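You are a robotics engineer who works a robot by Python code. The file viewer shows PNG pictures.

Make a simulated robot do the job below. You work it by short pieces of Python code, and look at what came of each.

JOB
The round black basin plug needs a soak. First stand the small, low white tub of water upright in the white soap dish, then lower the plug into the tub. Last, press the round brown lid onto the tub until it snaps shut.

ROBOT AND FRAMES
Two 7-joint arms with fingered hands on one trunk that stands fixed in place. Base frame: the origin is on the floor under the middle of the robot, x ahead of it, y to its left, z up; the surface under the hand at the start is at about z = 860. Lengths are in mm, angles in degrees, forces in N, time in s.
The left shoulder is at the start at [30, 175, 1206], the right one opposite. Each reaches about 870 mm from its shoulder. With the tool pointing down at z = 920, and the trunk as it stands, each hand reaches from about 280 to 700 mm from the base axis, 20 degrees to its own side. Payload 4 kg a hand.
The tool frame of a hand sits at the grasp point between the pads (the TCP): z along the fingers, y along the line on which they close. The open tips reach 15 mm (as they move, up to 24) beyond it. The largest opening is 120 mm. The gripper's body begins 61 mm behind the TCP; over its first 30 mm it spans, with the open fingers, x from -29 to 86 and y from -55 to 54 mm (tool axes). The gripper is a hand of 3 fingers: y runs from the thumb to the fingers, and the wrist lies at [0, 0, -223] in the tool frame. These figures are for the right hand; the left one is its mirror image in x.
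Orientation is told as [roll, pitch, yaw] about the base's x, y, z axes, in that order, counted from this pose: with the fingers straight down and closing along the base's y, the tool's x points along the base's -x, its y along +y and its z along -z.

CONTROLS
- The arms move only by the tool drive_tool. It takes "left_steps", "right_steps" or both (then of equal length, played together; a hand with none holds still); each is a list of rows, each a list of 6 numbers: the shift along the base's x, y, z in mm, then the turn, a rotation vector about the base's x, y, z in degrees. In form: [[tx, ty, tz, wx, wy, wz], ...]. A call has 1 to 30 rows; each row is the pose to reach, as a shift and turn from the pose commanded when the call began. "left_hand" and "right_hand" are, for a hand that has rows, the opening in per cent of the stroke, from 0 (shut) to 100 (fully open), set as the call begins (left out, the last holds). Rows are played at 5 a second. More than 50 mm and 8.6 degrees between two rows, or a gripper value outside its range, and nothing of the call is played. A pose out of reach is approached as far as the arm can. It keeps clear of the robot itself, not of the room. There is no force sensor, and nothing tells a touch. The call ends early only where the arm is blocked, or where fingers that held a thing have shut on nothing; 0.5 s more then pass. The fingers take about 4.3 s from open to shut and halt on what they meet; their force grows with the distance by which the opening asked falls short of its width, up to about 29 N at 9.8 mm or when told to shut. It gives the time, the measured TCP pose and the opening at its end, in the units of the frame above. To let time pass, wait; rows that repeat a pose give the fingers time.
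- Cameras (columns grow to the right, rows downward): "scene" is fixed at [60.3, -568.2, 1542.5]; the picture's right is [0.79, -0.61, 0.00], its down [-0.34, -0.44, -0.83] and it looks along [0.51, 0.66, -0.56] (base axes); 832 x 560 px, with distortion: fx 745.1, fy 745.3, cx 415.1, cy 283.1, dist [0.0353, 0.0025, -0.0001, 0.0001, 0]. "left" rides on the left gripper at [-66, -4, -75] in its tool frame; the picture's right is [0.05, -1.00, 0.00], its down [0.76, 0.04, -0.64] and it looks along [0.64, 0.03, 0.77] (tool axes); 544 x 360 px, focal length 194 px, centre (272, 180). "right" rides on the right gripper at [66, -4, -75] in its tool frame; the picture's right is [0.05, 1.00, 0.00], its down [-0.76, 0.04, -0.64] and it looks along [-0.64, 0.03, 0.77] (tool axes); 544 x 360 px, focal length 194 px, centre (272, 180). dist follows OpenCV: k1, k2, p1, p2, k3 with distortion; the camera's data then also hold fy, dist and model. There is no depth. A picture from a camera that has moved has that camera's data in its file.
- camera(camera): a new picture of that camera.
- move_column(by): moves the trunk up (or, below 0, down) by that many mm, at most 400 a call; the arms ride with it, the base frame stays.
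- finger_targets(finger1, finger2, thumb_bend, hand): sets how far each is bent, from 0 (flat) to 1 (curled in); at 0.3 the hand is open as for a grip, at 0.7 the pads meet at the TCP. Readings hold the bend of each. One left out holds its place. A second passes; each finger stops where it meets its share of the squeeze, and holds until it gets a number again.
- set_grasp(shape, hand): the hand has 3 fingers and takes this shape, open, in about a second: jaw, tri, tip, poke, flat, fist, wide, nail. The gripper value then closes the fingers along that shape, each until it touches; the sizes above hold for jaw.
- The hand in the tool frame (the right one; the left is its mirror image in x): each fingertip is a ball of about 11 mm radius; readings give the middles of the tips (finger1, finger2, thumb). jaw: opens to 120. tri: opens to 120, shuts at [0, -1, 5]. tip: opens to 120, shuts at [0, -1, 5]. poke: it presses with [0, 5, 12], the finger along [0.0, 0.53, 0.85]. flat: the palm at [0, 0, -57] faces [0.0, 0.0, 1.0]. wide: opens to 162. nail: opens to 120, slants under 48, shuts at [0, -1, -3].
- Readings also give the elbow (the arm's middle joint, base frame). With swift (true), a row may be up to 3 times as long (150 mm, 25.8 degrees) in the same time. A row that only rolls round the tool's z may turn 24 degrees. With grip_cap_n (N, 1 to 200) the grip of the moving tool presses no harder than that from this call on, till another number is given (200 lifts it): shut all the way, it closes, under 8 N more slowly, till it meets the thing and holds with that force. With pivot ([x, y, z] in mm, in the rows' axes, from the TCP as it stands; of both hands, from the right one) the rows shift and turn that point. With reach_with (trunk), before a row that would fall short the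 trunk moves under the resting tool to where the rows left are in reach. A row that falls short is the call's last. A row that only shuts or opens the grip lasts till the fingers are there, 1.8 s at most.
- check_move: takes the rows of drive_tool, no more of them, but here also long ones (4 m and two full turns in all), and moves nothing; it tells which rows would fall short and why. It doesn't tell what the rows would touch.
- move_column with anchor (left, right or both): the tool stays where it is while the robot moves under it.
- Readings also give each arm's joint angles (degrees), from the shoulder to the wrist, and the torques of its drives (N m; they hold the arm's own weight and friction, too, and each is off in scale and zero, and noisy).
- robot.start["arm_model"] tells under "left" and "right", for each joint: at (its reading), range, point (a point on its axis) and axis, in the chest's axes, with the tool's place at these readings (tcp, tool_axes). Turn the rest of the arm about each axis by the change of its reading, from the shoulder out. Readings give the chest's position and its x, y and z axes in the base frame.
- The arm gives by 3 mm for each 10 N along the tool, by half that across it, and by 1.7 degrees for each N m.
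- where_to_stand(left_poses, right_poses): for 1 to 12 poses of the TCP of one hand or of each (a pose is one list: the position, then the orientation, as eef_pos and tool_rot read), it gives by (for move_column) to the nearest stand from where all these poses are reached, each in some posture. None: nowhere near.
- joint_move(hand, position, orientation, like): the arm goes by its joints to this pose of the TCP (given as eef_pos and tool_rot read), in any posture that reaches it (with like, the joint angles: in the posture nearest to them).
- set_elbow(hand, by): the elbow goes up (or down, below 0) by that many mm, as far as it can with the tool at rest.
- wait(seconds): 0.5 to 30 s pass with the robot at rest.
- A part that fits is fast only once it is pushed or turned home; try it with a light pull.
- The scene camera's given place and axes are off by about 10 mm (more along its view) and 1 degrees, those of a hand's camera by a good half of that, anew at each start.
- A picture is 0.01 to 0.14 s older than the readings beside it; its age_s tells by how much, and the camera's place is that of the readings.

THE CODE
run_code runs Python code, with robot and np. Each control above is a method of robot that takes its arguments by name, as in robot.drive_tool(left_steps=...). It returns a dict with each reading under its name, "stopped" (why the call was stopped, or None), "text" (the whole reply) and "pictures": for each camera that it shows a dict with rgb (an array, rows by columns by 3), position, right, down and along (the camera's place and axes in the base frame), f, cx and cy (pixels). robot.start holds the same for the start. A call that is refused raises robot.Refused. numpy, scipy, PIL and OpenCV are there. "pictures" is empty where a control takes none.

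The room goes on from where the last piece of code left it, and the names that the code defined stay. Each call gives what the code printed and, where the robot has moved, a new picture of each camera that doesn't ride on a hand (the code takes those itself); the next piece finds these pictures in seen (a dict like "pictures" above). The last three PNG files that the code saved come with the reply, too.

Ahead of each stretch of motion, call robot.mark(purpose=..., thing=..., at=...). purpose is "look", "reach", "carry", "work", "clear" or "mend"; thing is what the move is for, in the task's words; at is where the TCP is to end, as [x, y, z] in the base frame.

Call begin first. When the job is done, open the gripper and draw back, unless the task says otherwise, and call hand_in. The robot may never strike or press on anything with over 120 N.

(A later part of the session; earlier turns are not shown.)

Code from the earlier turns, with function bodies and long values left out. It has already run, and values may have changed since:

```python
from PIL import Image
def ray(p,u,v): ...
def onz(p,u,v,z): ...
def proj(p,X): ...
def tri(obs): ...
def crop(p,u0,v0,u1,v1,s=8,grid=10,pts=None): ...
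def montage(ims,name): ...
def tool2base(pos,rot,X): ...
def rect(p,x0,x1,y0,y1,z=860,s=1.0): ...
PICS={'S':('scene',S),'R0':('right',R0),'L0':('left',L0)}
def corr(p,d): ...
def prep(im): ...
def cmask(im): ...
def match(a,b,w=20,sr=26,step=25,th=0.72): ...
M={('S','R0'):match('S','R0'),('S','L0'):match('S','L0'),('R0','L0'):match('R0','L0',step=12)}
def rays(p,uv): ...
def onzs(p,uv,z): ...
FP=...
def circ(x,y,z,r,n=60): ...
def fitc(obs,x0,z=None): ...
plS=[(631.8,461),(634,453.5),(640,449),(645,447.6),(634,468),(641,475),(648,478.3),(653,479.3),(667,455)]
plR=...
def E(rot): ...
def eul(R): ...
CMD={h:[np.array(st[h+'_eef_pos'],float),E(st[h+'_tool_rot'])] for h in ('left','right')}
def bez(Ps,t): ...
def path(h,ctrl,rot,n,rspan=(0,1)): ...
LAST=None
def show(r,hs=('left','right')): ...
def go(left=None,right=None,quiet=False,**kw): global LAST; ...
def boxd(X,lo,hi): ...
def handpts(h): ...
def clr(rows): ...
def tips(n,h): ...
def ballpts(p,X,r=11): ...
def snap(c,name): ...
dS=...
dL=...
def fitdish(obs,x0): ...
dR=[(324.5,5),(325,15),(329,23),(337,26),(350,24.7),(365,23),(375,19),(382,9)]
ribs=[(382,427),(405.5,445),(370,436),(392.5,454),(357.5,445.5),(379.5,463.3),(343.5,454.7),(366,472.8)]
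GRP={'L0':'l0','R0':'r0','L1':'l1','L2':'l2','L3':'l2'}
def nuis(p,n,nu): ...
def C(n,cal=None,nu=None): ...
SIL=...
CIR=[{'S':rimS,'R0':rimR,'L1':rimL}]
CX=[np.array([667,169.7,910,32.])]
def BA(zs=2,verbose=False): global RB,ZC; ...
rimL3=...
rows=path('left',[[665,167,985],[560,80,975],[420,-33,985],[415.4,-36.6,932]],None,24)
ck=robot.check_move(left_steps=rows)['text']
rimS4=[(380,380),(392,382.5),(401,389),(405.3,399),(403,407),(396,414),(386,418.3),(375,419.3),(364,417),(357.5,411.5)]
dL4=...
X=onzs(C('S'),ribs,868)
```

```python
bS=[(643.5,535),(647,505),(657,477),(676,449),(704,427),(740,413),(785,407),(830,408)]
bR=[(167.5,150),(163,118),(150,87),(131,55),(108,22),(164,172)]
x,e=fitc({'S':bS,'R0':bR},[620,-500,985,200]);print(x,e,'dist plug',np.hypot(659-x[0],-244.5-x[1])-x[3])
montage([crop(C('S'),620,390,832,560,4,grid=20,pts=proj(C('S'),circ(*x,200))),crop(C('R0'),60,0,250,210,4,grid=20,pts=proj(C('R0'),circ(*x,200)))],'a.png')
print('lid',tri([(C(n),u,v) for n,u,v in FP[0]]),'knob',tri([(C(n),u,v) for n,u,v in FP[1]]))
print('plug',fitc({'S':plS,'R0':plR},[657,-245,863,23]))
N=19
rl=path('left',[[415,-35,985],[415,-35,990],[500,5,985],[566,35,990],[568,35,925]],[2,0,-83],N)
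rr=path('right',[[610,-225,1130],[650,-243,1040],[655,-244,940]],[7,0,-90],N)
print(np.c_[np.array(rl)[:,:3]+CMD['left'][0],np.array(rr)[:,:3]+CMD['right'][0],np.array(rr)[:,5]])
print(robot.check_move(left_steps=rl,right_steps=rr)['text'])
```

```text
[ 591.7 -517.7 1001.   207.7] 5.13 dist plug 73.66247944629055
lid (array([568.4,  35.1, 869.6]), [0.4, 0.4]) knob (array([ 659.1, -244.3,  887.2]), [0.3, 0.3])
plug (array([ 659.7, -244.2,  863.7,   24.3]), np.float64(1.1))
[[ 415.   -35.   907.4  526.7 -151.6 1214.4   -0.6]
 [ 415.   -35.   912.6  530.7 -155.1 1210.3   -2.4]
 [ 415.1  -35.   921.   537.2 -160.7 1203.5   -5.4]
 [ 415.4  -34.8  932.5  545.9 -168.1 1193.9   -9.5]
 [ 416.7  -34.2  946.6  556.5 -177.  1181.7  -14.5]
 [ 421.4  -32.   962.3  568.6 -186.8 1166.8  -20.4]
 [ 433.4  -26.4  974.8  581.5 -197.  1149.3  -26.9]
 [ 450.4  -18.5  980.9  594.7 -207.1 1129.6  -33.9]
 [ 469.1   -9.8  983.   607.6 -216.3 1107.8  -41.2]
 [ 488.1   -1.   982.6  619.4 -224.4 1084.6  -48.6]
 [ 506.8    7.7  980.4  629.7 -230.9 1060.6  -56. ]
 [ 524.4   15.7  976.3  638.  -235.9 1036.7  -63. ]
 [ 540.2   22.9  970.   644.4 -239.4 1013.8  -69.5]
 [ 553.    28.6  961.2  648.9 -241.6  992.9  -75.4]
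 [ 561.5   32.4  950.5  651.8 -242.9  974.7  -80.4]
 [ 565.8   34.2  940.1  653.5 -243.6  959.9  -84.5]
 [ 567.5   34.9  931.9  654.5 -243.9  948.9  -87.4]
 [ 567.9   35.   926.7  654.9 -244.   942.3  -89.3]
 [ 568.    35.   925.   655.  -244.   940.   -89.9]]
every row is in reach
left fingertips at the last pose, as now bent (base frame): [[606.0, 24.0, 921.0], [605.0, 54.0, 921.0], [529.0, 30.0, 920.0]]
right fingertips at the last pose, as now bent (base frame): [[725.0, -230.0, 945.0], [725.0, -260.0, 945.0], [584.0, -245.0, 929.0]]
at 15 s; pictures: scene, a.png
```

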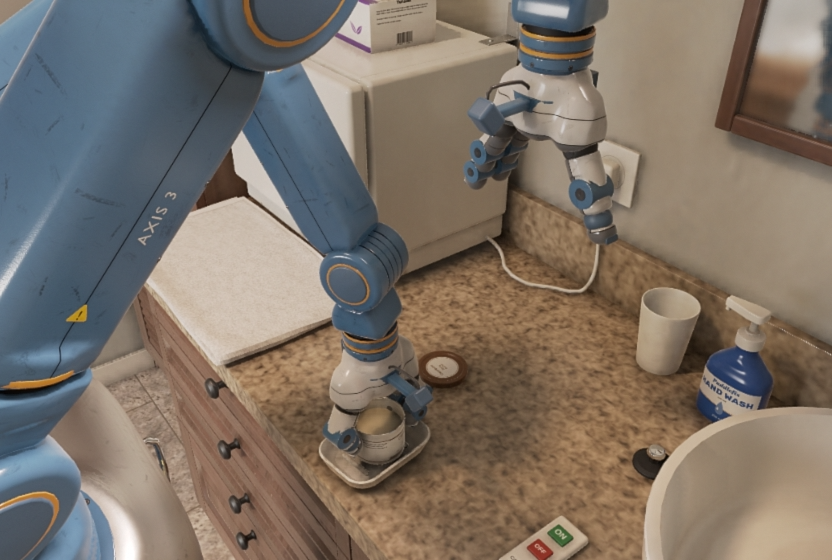

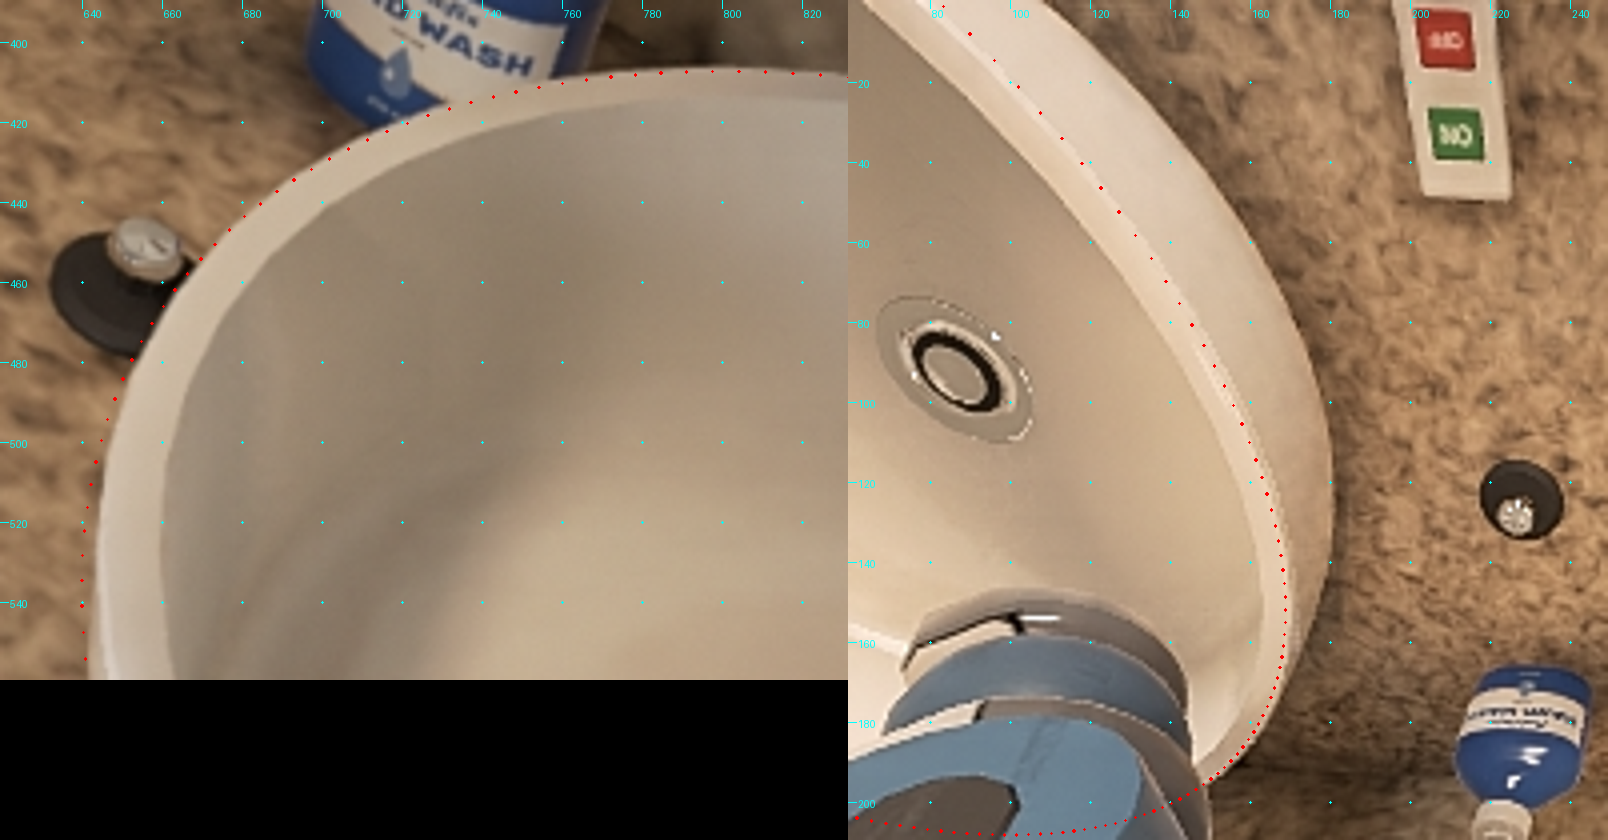

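```python
robot.mark(purpose='clear',thing='white tub of water',at=[568,35,925])
go(left=[[0]*6],left_hand=72,quiet=True)
print(LAST['left_finger_gap'],LAST['left_eef_pos'])
if LAST['left_finger_gap']>75:
    go(left=path('left',[[415,-35,980],[415,-35,980],[500,5,975],[566,35,975],[568.5,35,925]],[2,0,-83],12))
    p=snap('left','L6');snap('scene','S6');GRP['L6']='l6'
    Image.fromarray(p['rgb']).resize((1632,1080),Image.LANCZOS).save('a.png')
    crop(C('S6'),310,380,440,500,9).save('b.png')
```

```text
86.3 [414.5, -34.4, 905.5]
t 18.8 stopped None chest [0.8, -0.5, 1205.2]
left
  eef_pos=[566.3, 36.1, 925.9]
  tool_rot=[2.1, 0.0, -82.9]
  finger_gap=86.8
  bend=[0.41, 0.41, 0.41]
  fingertips=[[-15.5, 54.2, 4.9], [14.1, 54.4, 5.4], [0.1, -55.6, 3.3]]
  elbow=[341.6, 157.8, 1328.1]
  joint angles=[-10.4, 64.6, 2.6, 75.4, -31.8, 46.9, 41.8]
  joint torques=[-7.44, -18.29, 3.18, -3.78, -0.15, -0.09, 0.01]
  cmd
  [568.5  35.  925. ]
  [  2.   0. -83.]
at 19 s; pictures: scene, a.png, b.png
```

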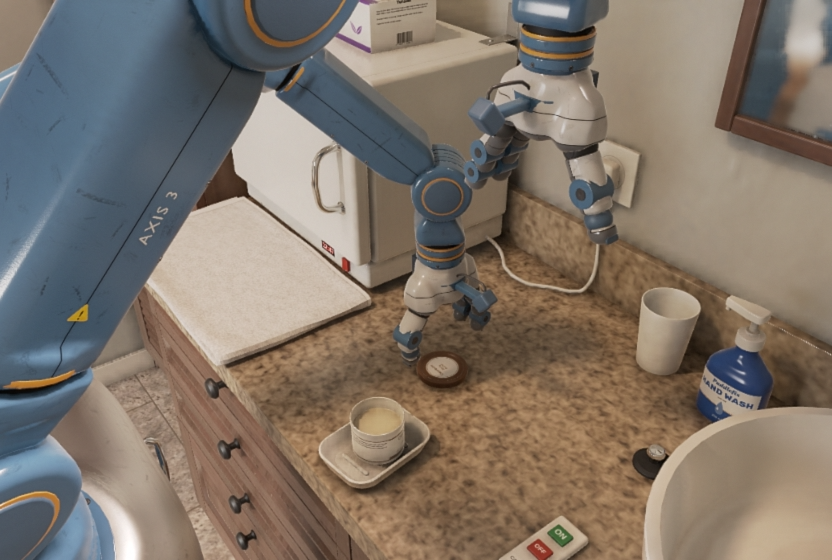

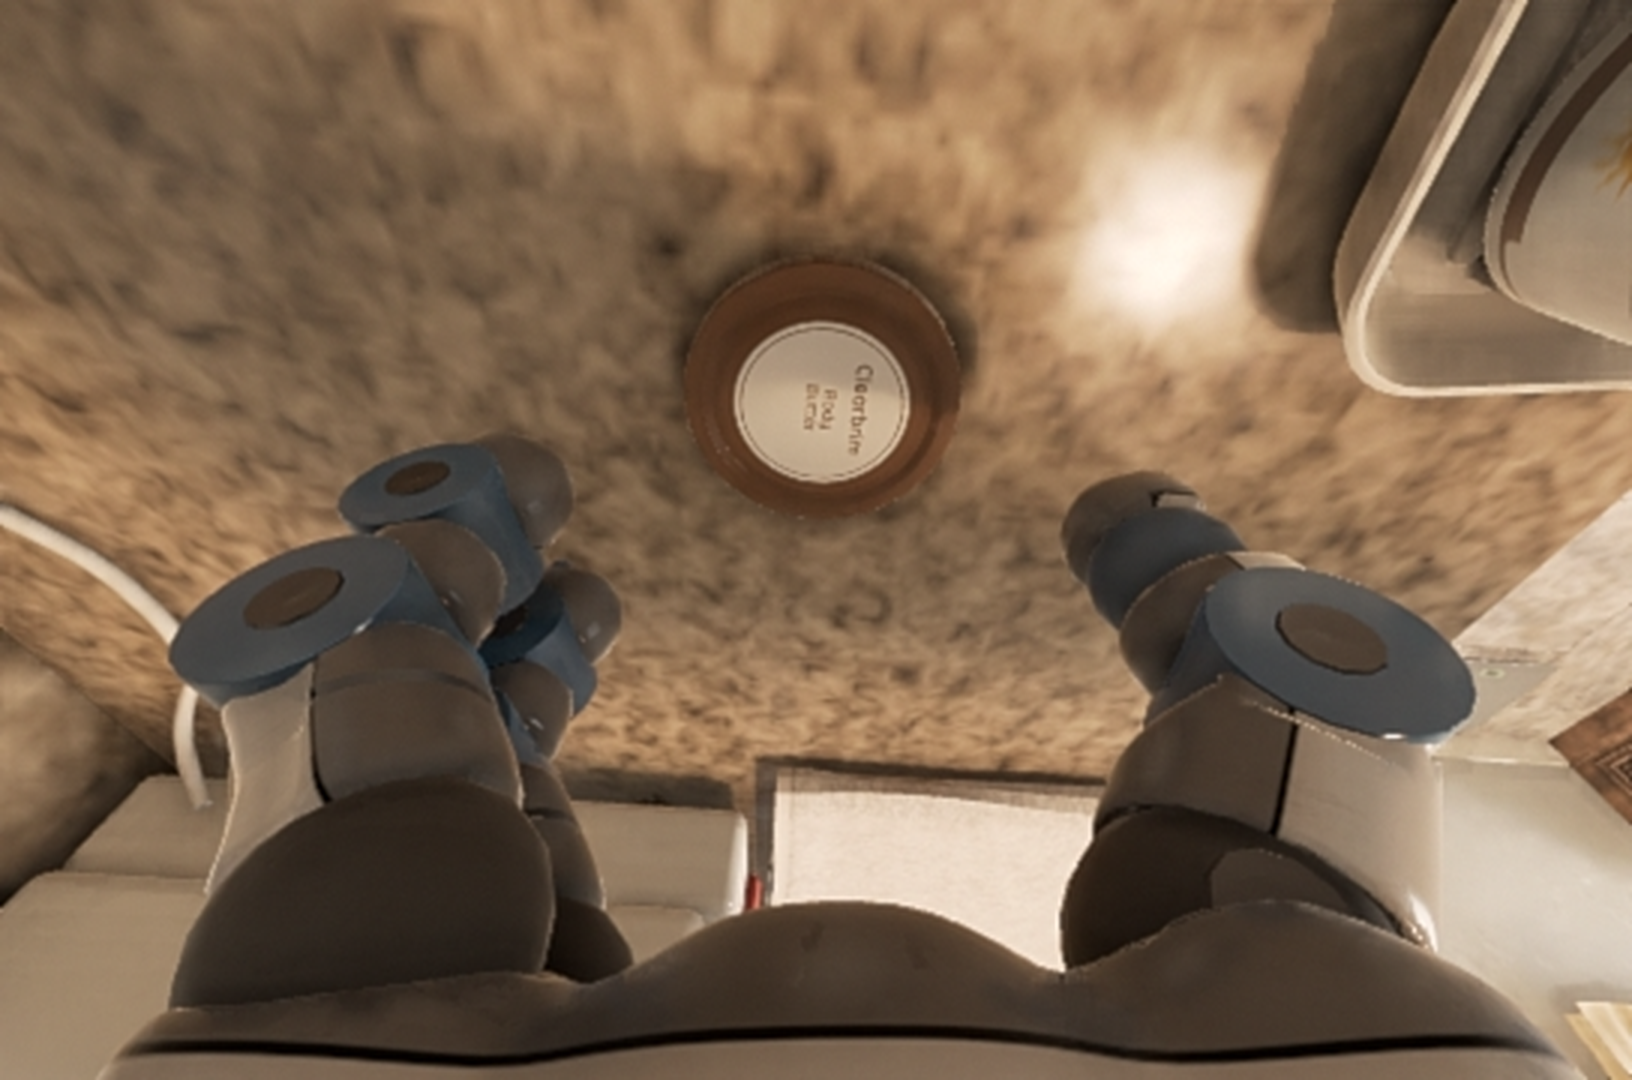

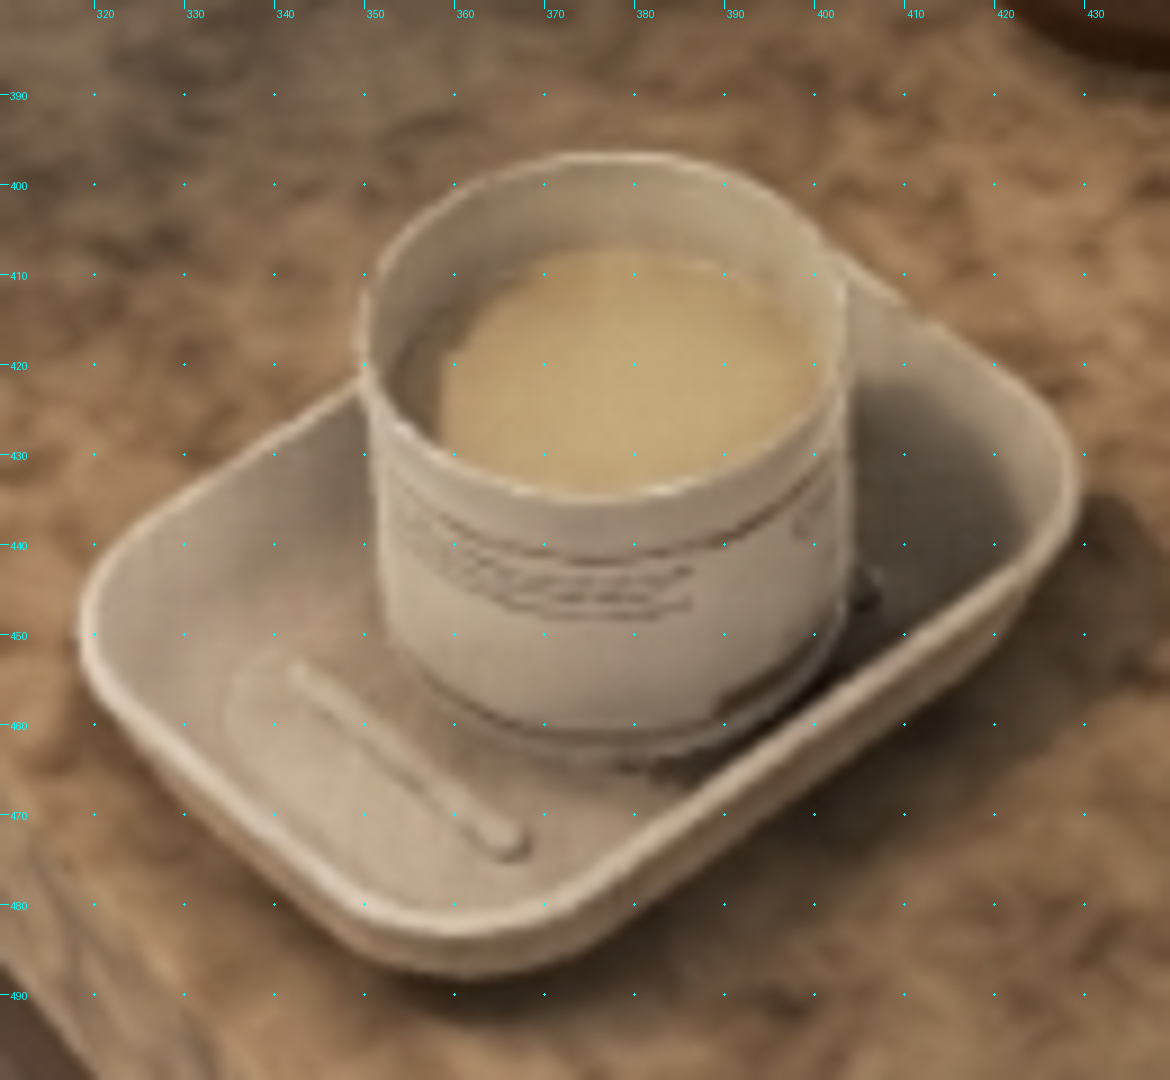

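```python
robot.mark(purpose='reach',thing='black basin plug',at=[659,-244,889])
rr=path('right',[[610,-222,1130],[650,-242,1040],[656,-244,935]],[6,0,-90],18)
print(np.abs(np.diff(np.array(rr),axis=0)).max(0))
go(right=rr,right_hand=30)
p=snap('right','R7');snap('scene','S7');GRP['R7']='r7'
Image.fromarray(p['rgb']).resize((1632,1080),Image.LANCZOS).save('a.png')
crop(C('R7'),190,80,370,240,7,pts=ballpts(C('R7'),tips('R7','right'))).save('b.png')
```

```text
[14.  10.7 25.8  0.4  0.4  7.8]
t 23.0 stopped None chest [0.8, -0.4, 1205.2]
right
  eef_pos=[655.3, -244.8, 936.0]
  tool_rot=[6.0, -0.1, -90.0]
  finger_gap=35.9
  bend=[0.58, 0.58, 0.58]
  fingertips=[[15.2, 27.9, 4.9], [-14.6, 27.8, 5.3], [0.0, -29.8, 3.3]]
  elbow=[352.9, -218.4, 1287.4]
  joint angles=[-0.3, 68.6, -19.4, 51.4, -1.7, 52.8, -5.9]
  joint torques=[-4.9, -16.16, 0.9, -5.81, -0.02, -0.03, 0.06]
  cmd
  [ 656. -244.  935.]
  [  6.   0. -90.]
at 23 s; pictures: scene, a.png, b.png
```

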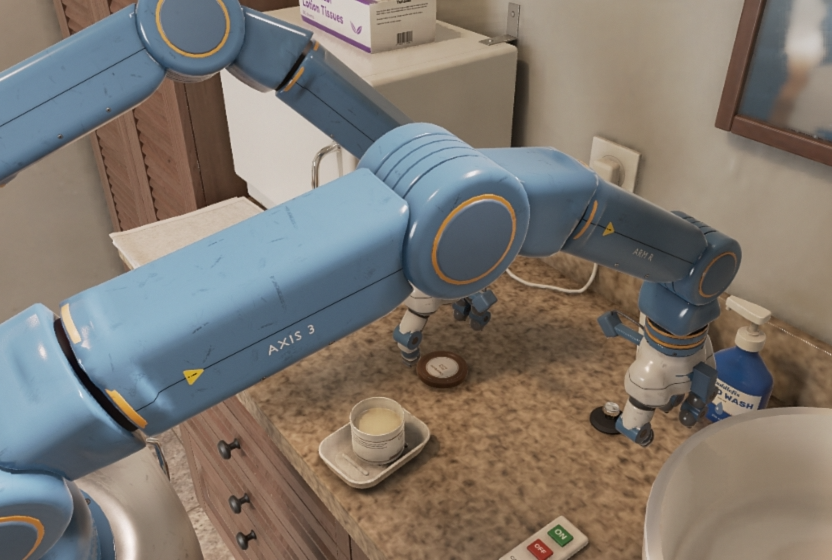

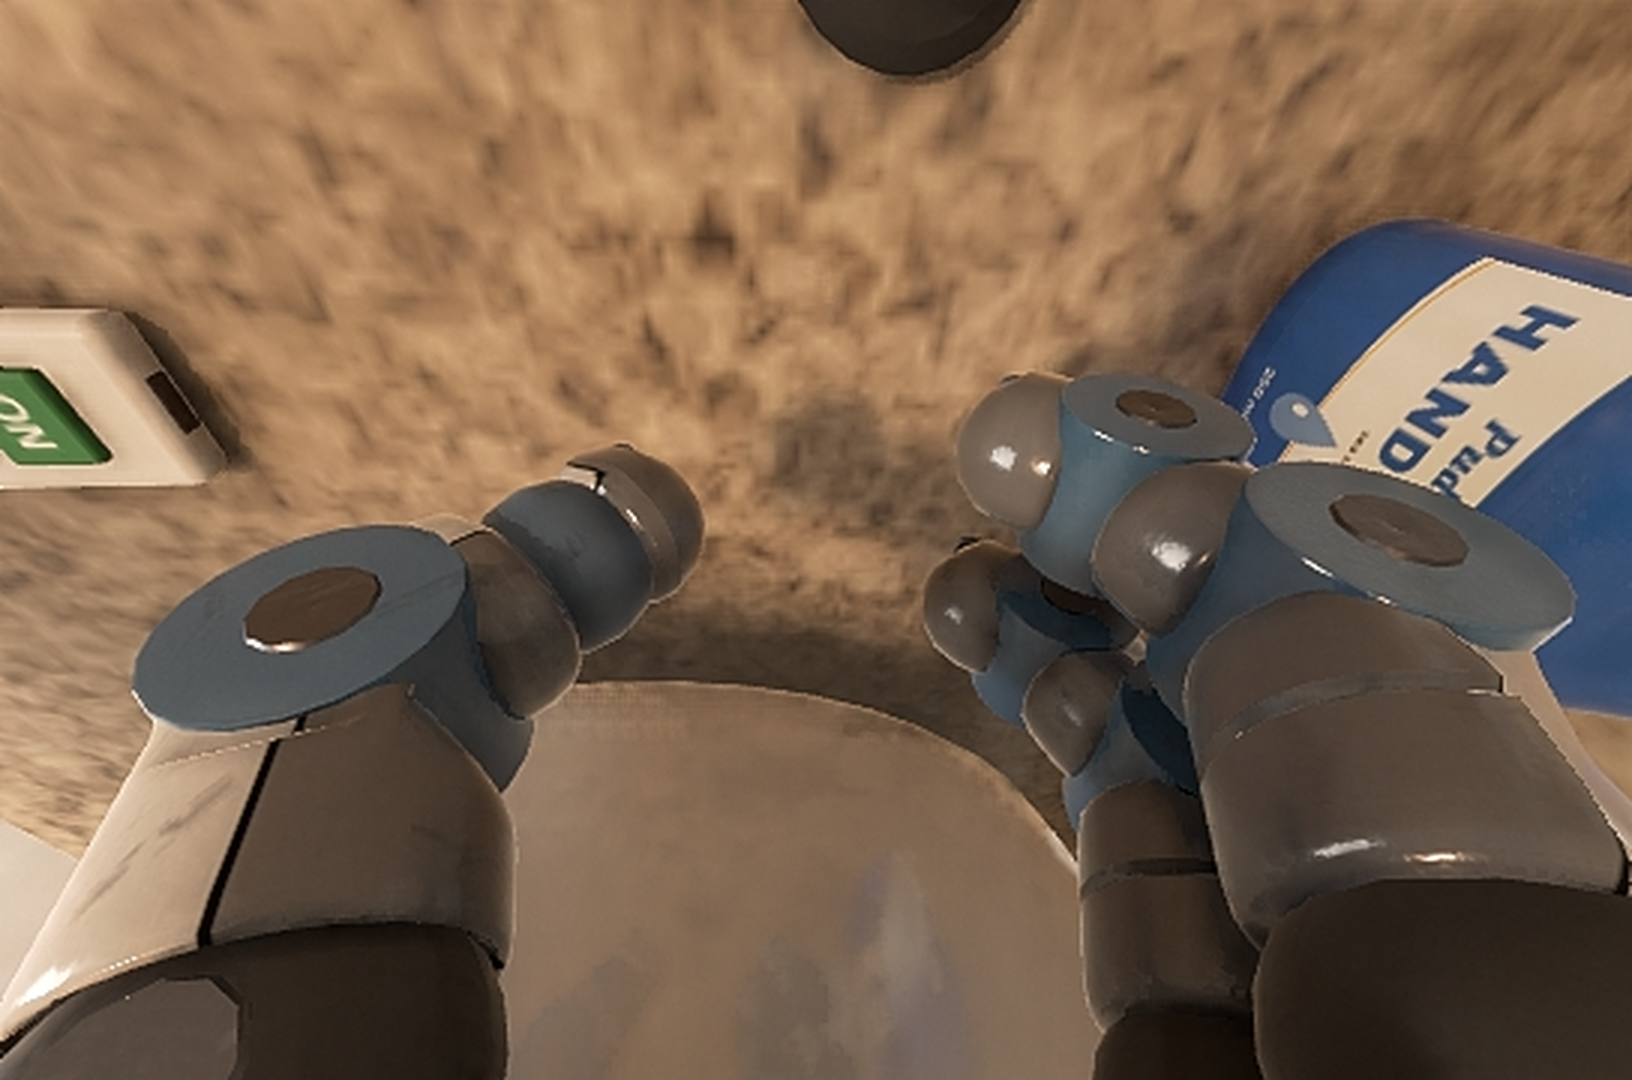

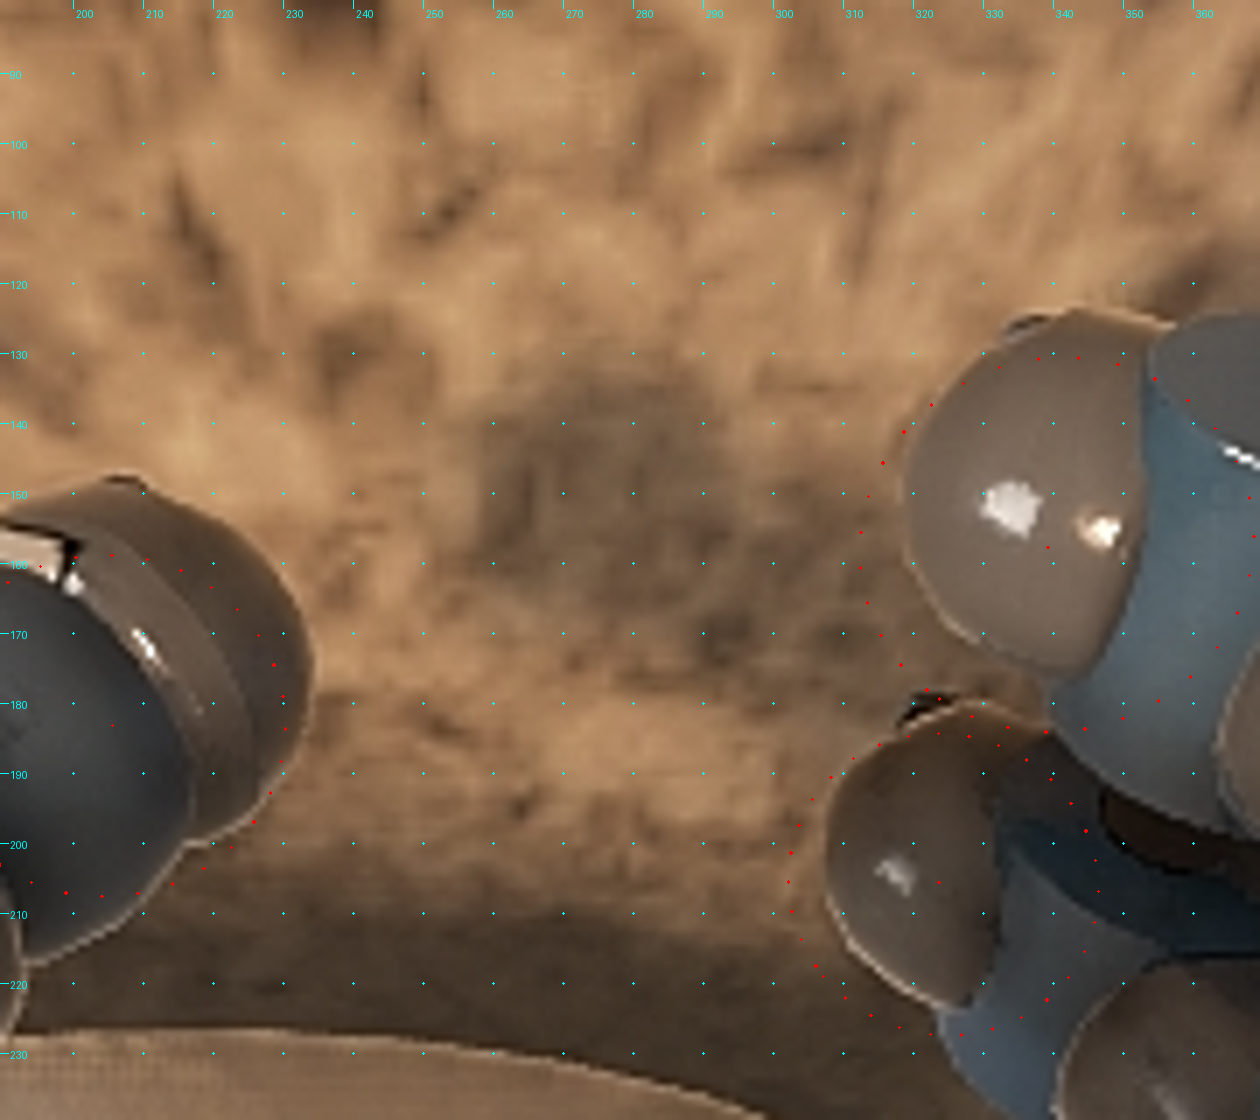

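```python
M['S6','L6']=match('S6','L6',step=16,sr=8);M['R0','L6']=match('R0','L6',step=16,sr=8)
M['S6','R7']=match('S6','R7',w=16,step=12,sr=8);M['R0','R7']=match('R0','R7',w=16,step=12,sr=8)
print({k:len(v) for k,v in M.items()})
SIL+=[('R7',0,[(329,130),(321,139),(318.2,151),(320.5,163),(328,171.5)]),('R7',1,[(313,187.5),(307.3,199),(309,211),(316,220)]),('R7',2,[(222,155.5),(231,164.5),(234.4,176),(232,187),(225,197)])]
BA(verbose=True)
snap('scene','S7b');snap('right','R7b');GRP['R7b']='r7'
montage([crop(C('S7b'),575,380,665,455,10),crop(C('R7b'),255,0,350,50,7)],'a.png')
d=np.abs(PICS['S7b'][1]['rgb'].astype(int)-PICS['S6'][1]['rgb']).clip(0,80)*3
Image.fromarray(d.astype(np.uint8)).save('b.png')
crop(C('S7b'),580,340,740,460,8,pts=ballpts(C('S7b'),tips('R7','right'))).save('c.png')
```

```text
{('S', 'R0'): 227, ('S', 'L0'): 31, ('R0', 'L0'): 52, ('S1', 'L1'): 121, ('R0', 'L1'): 113, ('L1', 'L2'): 99, ('S1', 'L2'): 35, ('S4', 'L4'): 136, ('R0', 'L4'): 74, ('L0', 'L4'): 33, ('S6', 'L6'): 94, ('R0', 'L6'): 114, ('S6', 'R7'): 43, ('R0', 'R7'): 63}
{'scene': array([ 4.68,  9.07, 16.9 ,  0.15, -0.62, -0.32]), 'right': array([-0.22, -0.23, 13.56,  0.08, -0.34,  0.42]), 'left': array([-0.63, -0.05, -5.04,  0.07, -0.07,  0.35])} ZC 861.8112454381207 RB 10.796099423336393 
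sd [1.16 0.64 1.17 0.03 0.07 0.05 0.29 0.31 0.57 0.1  0.11 0.1  0.28 0.31
 0.47 0.07 0.08 0.08 0.53 0.17] 
 {'l0': array([-0.25,  0.05,  0.16,  0.08,  0.05, -0.07]), 'l1': array([ 0.12,  1.29,  0.36,  0.03,  0.12, -0.02]), 'l2': array([ 0.27, -0.36, -0.79,  0.02,  0.05, -0.03]), 'r0': array([-0.51,  1.09, -0.85, -0.04,  0.02, -0.1 ]), 'l4': array([ 0.31, -0.01,  0.33, -0.06, -0.02,  0.05]), 'l5': array([ 0.,  0., -0.,  0.,  0.,  0.]), 'l6': array([-0.48, -2.03, -0.3 , -0.06, -0.07,  0.03]), 'r7': array([ 0.49,  0.03,  1.  , -0.02, -0.06,  0.06])} 
 [array([666.89, 170.89, 910.92,  31.94]), array([417.64, -36.17, 946.21,  31.15])]
('S', 'R0') (227, np.float64(0.16))
('S', 'L0') (31, np.float64(0.14))
('R0', 'L0') (52, np.float64(0.19))
('S1', 'L1') (121, np.float64(0.18))
('R0', 'L1') (113, np.float64(0.16))
('L1', 'L2') (99, np.float64(0.39))
('S1', 'L2') (35, np.float64(0.27))
('S4', 'L4') (136, np.float64(0.13))
('R0', 'L4') (74, np.float64(0.18))
('L0', 'L4') (33, np.float64(0.12))
('S6', 'L6') (94, np.float64(0.25))
('R0', 'L6') (114, np.float64(0.22))
('S6', 'R7') (43, np.float64(0.26))
('R0', 'R7') (63, np.float64(0.19))
('kp', 0, 'S') [-1.9  1.7]
('kp', 1, 'S') [-2.5  2. ]
('kp', 2, 'S') [-1.9  1. ]
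('kp', 3, 'S') [-0.7 -0.1]
('kp', 4, 'S1') [-0.5  0.4]
('kp', 5, 'S1') [-0.3  0.5]
('kp', 6, 'S1') [0.4 0.1]
('fp', 0) (array([568.72,  34.9 , 869.92]), array([-0.2, -0.1, -0.2,  0.1]))
('fp', 1) (array([ 659.52, -244.63,  887.37]), array([-0.2,  0.1, -0.1,  0.1]))
('fp', 2) (array([ 493.8 , -253.53,  875.64]), array([ 0., -0.,  0., -0.]))
('fp', 3) (array([ 464.53, -253.41,  875.2 ]), array([-0.1,  0. , -0. ,  0.1]))
('fp', 4) (array([439.38,  -8.84, 869.08]), array([ 0.1, -0. , -0.1,  0.1]))
('fp', 5) (array([444.9 , -51.06, 869.6 ]), array([ 0.7, -0.2, -0.7,  0.6]))
('fp', 6) (array([377.3 , -17.32, 867.43]), array([ 0.3, -0. , -0.2,  0.2]))
('fp', 7) (array([383.08, -58.6 , 869.51]), array([ 0.9, -0.2, -0.6,  0.5]))
('sil', 'L1', 0) [ 0.85  0.13 -0.08 -0.57]
('sil', 'L1', 1) [ 0.11  0.54  0.05 -0.3 ]
('sil', 'L1', 2) [-0.03  0.72  1.11]
('sil', 'L3', 0) [-0.84 -0.2   0.38]
('sil', 'L3', 2) [-1.48 -0.31]
('sil', 'R7', 0) [ 0.7   0.37 -0.33 -0.6  -0.94]
('sil', 'R7', 1) [-0.46 -0.54 -0.27  0.25]
('sil', 'R7', 2) [ 1.23  0.78  0.27 -0.24 -0.12]
('cir', 0, 'S') 1.6981882958660819
('cir', 0, 'R0') 1.4900149175625046
('cir', 0, 'L1') 0.5255429385291244
('cir', 1, 'S4') 2.3727983229823444
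('cir', 1, 'L4') 0.6476852836670801
at 23 s; pictures: a.png, b.png, c.png
```

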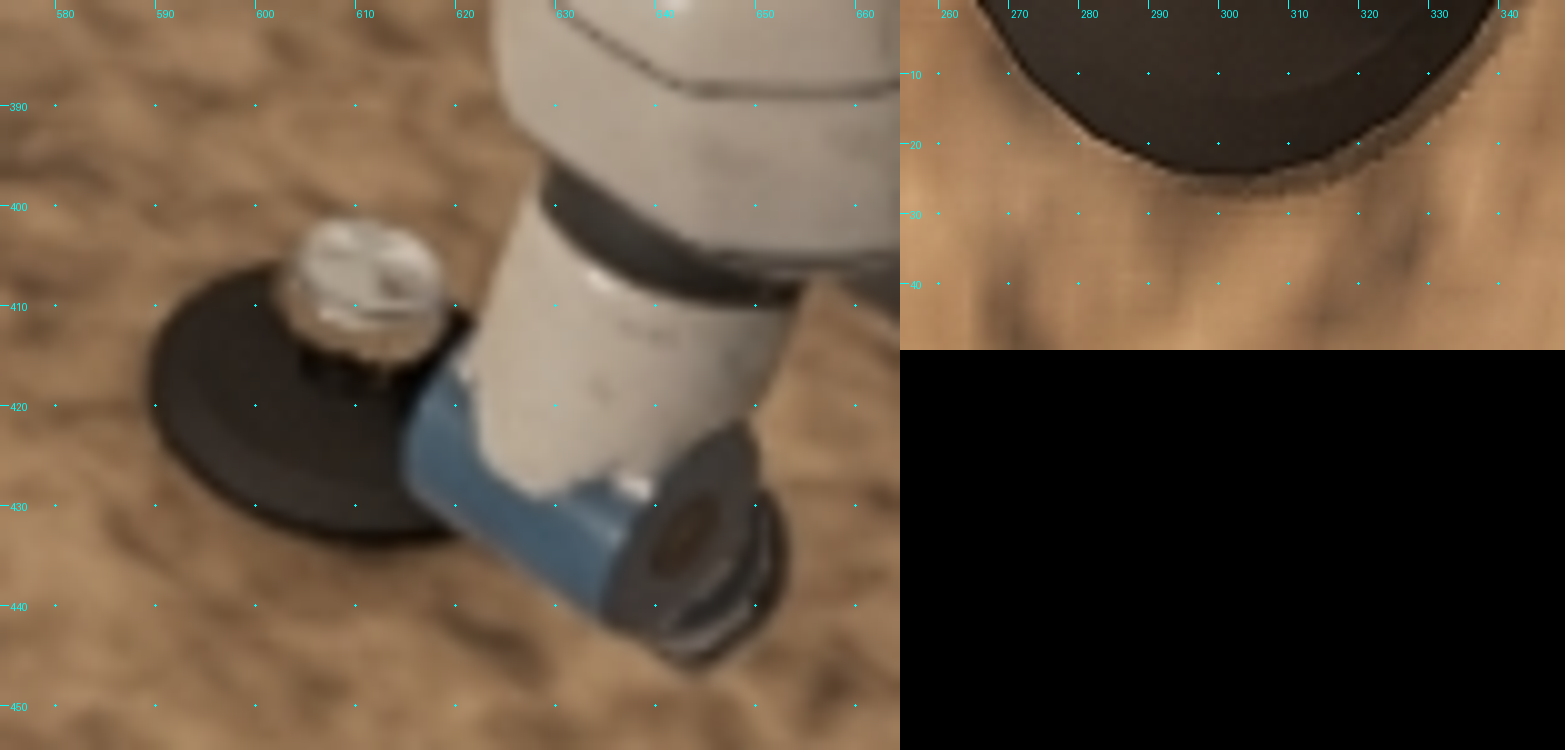

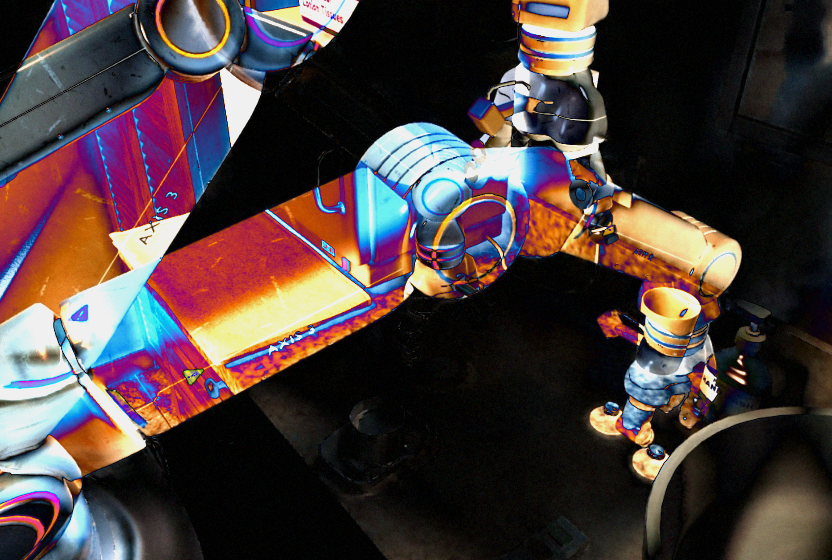

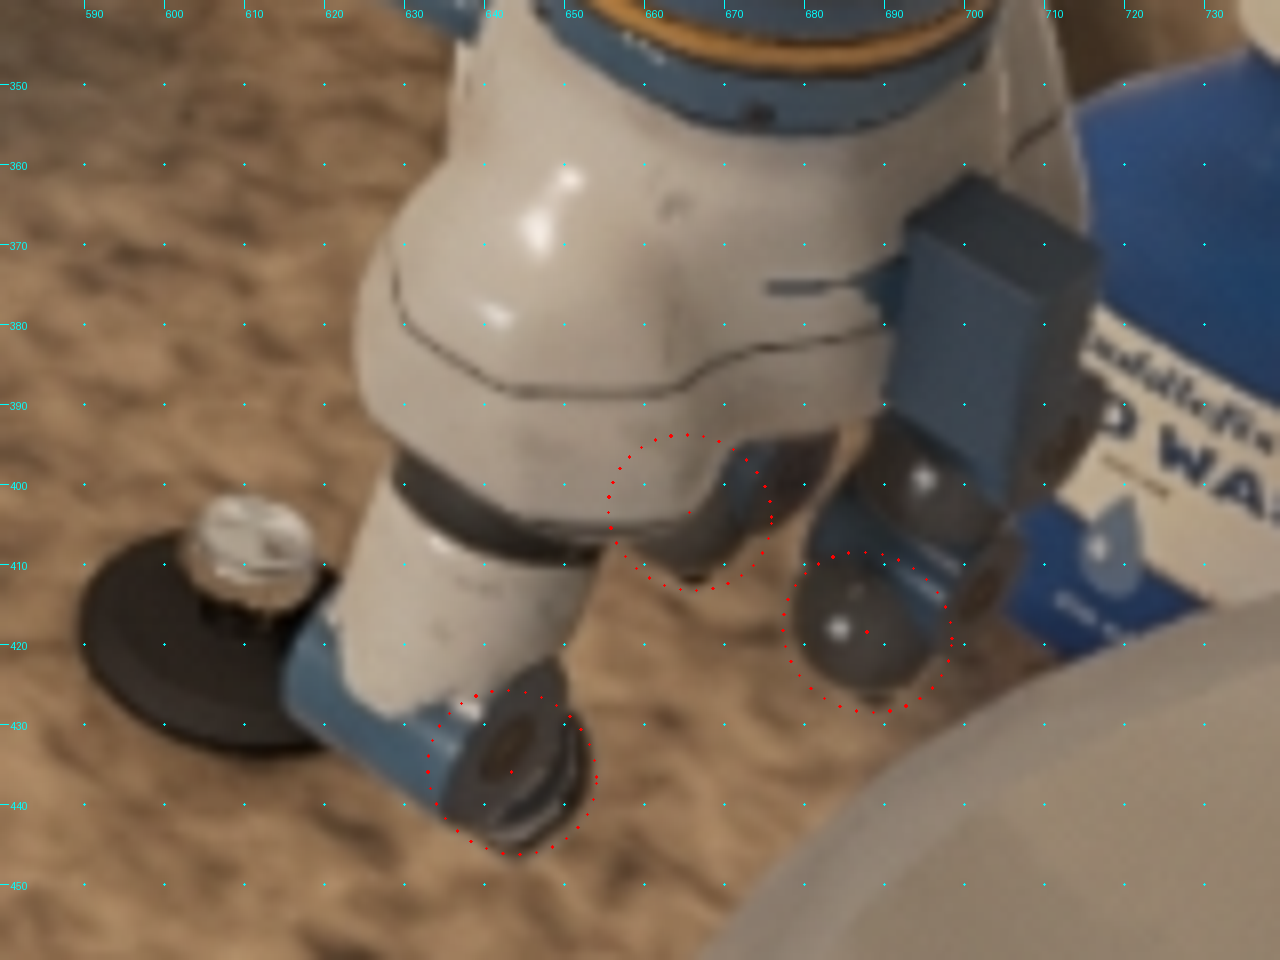

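```python
print('knob',onz(C('S7'),611,406.7,887.3))
plS7=[(589,418),(591,412),(596,407.5),(602,405.5),(591.5,425),(598,430.7),(606,433.7),(613,434.2),(620,433.3),(621,411)]
plR7=[(265.5,0),(271,9.5),(280,17.5),(291,23),(302,24.7),(314,22.3),(325,16),(333,8.5),(339,0)]
print(fitc({'S7':plS7,'R7':plR7},[665,-160,863,23]))
print(fitc({'S7':plS7},[665,-160,863,23],z=863.7),fitc({'R7':plR7},[665,-160,863,23],z=865))
kn=[(602.3,408),(604,403.5),(610,401.2),(616,403),(619.3,408),(618.5,413),(613,416),(607,414.7),(603.5,412)]
print(fitc({'S7':kn},[665,-160,863,10],z=884))
for yaw in(-90,-105,-120):
    print(robot.check_move(right_steps=path('right',[[662,-165,935],[666,-163,889]],[4,0,yaw],6))['text'])
print('left cam',C('L6')['position'])
```

```text
knob [ 673.9 -166.3  887.3]
(array([ 675.1, -165.5,  863.8,   24.6]), np.float64(1.42))
(array([ 675.7, -165.8,  863. ,   25. ]), np.float64(1.16)) (array([ 674.5, -165.8, -234.2,   24.2]), np.float64(0.22))
(array([ 674.4, -166.4,  846.2,   12. ]), np.float64(1.5))
every row is in reach
right fingertips at the last pose, as now bent (base frame): [[694.0, -149.0, 887.0], [694.0, -179.0, 887.0], [636.0, -164.0, 885.0]]
every row is in reach
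right fingertips at the last pose, as now bent (base frame): [[697.0, -157.0, 887.0], [689.0, -186.0, 887.0], [637.0, -156.0, 885.0]]
every row is in reach
right fingertips at the last pose, as now bent (base frame): [[698.0, -165.0, 887.0], [683.0, -191.0, 887.0], [640.0, -149.0, 885.0]]
left cam [ 570.4  -34.1 1004.1]
at 23 s; pictures: scene
```

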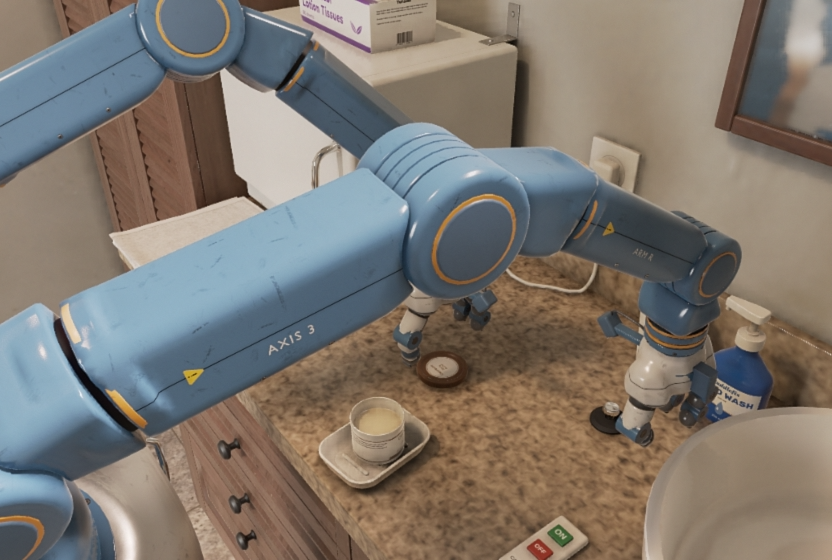

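```python
robot.mark(purpose='reach',thing='black basin plug',at=[672,-166,888])
go(right=path('right',[[668,-175,935],[671.5,-165.5,925],[672,-165.5,910]],[5,0,-90],7))
p=snap('right','R8');snap('scene','S8');GRP['R8']='r8'
crop(C('R8'),190,70,370,230,7).save('a.png')
crop(C('S8'),560,350,680,450,8).save('b.png')
```

```text
t 24.8 stopped None chest [0.8, -0.6, 1205.2]
right
  eef_pos=[671.9, -166.8, 912.1]
  tool_rot=[5.0, -0.4, -90.0]
  finger_gap=35.9
  bend=[0.58, 0.58, 0.58]
  fingertips=[[15.2, 27.9, 4.9], [-14.6, 27.8, 5.3], [0.0, -29.8, 3.3]]
  elbow=[365.0, -173.8, 1241.8]
  joint angles=[-4.8, 78.5, -19.5, 39.7, -1.6, 57.5, 1.6]
  joint torques=[-4.63, -16.49, 1.35, -6.0, 0.02, -0.03, 0.01]
  cmd
  [ 672.  -165.5  910. ]
  [  5.  -0. -90.]
at 25 s; pictures: scene, a.png, b.png
```

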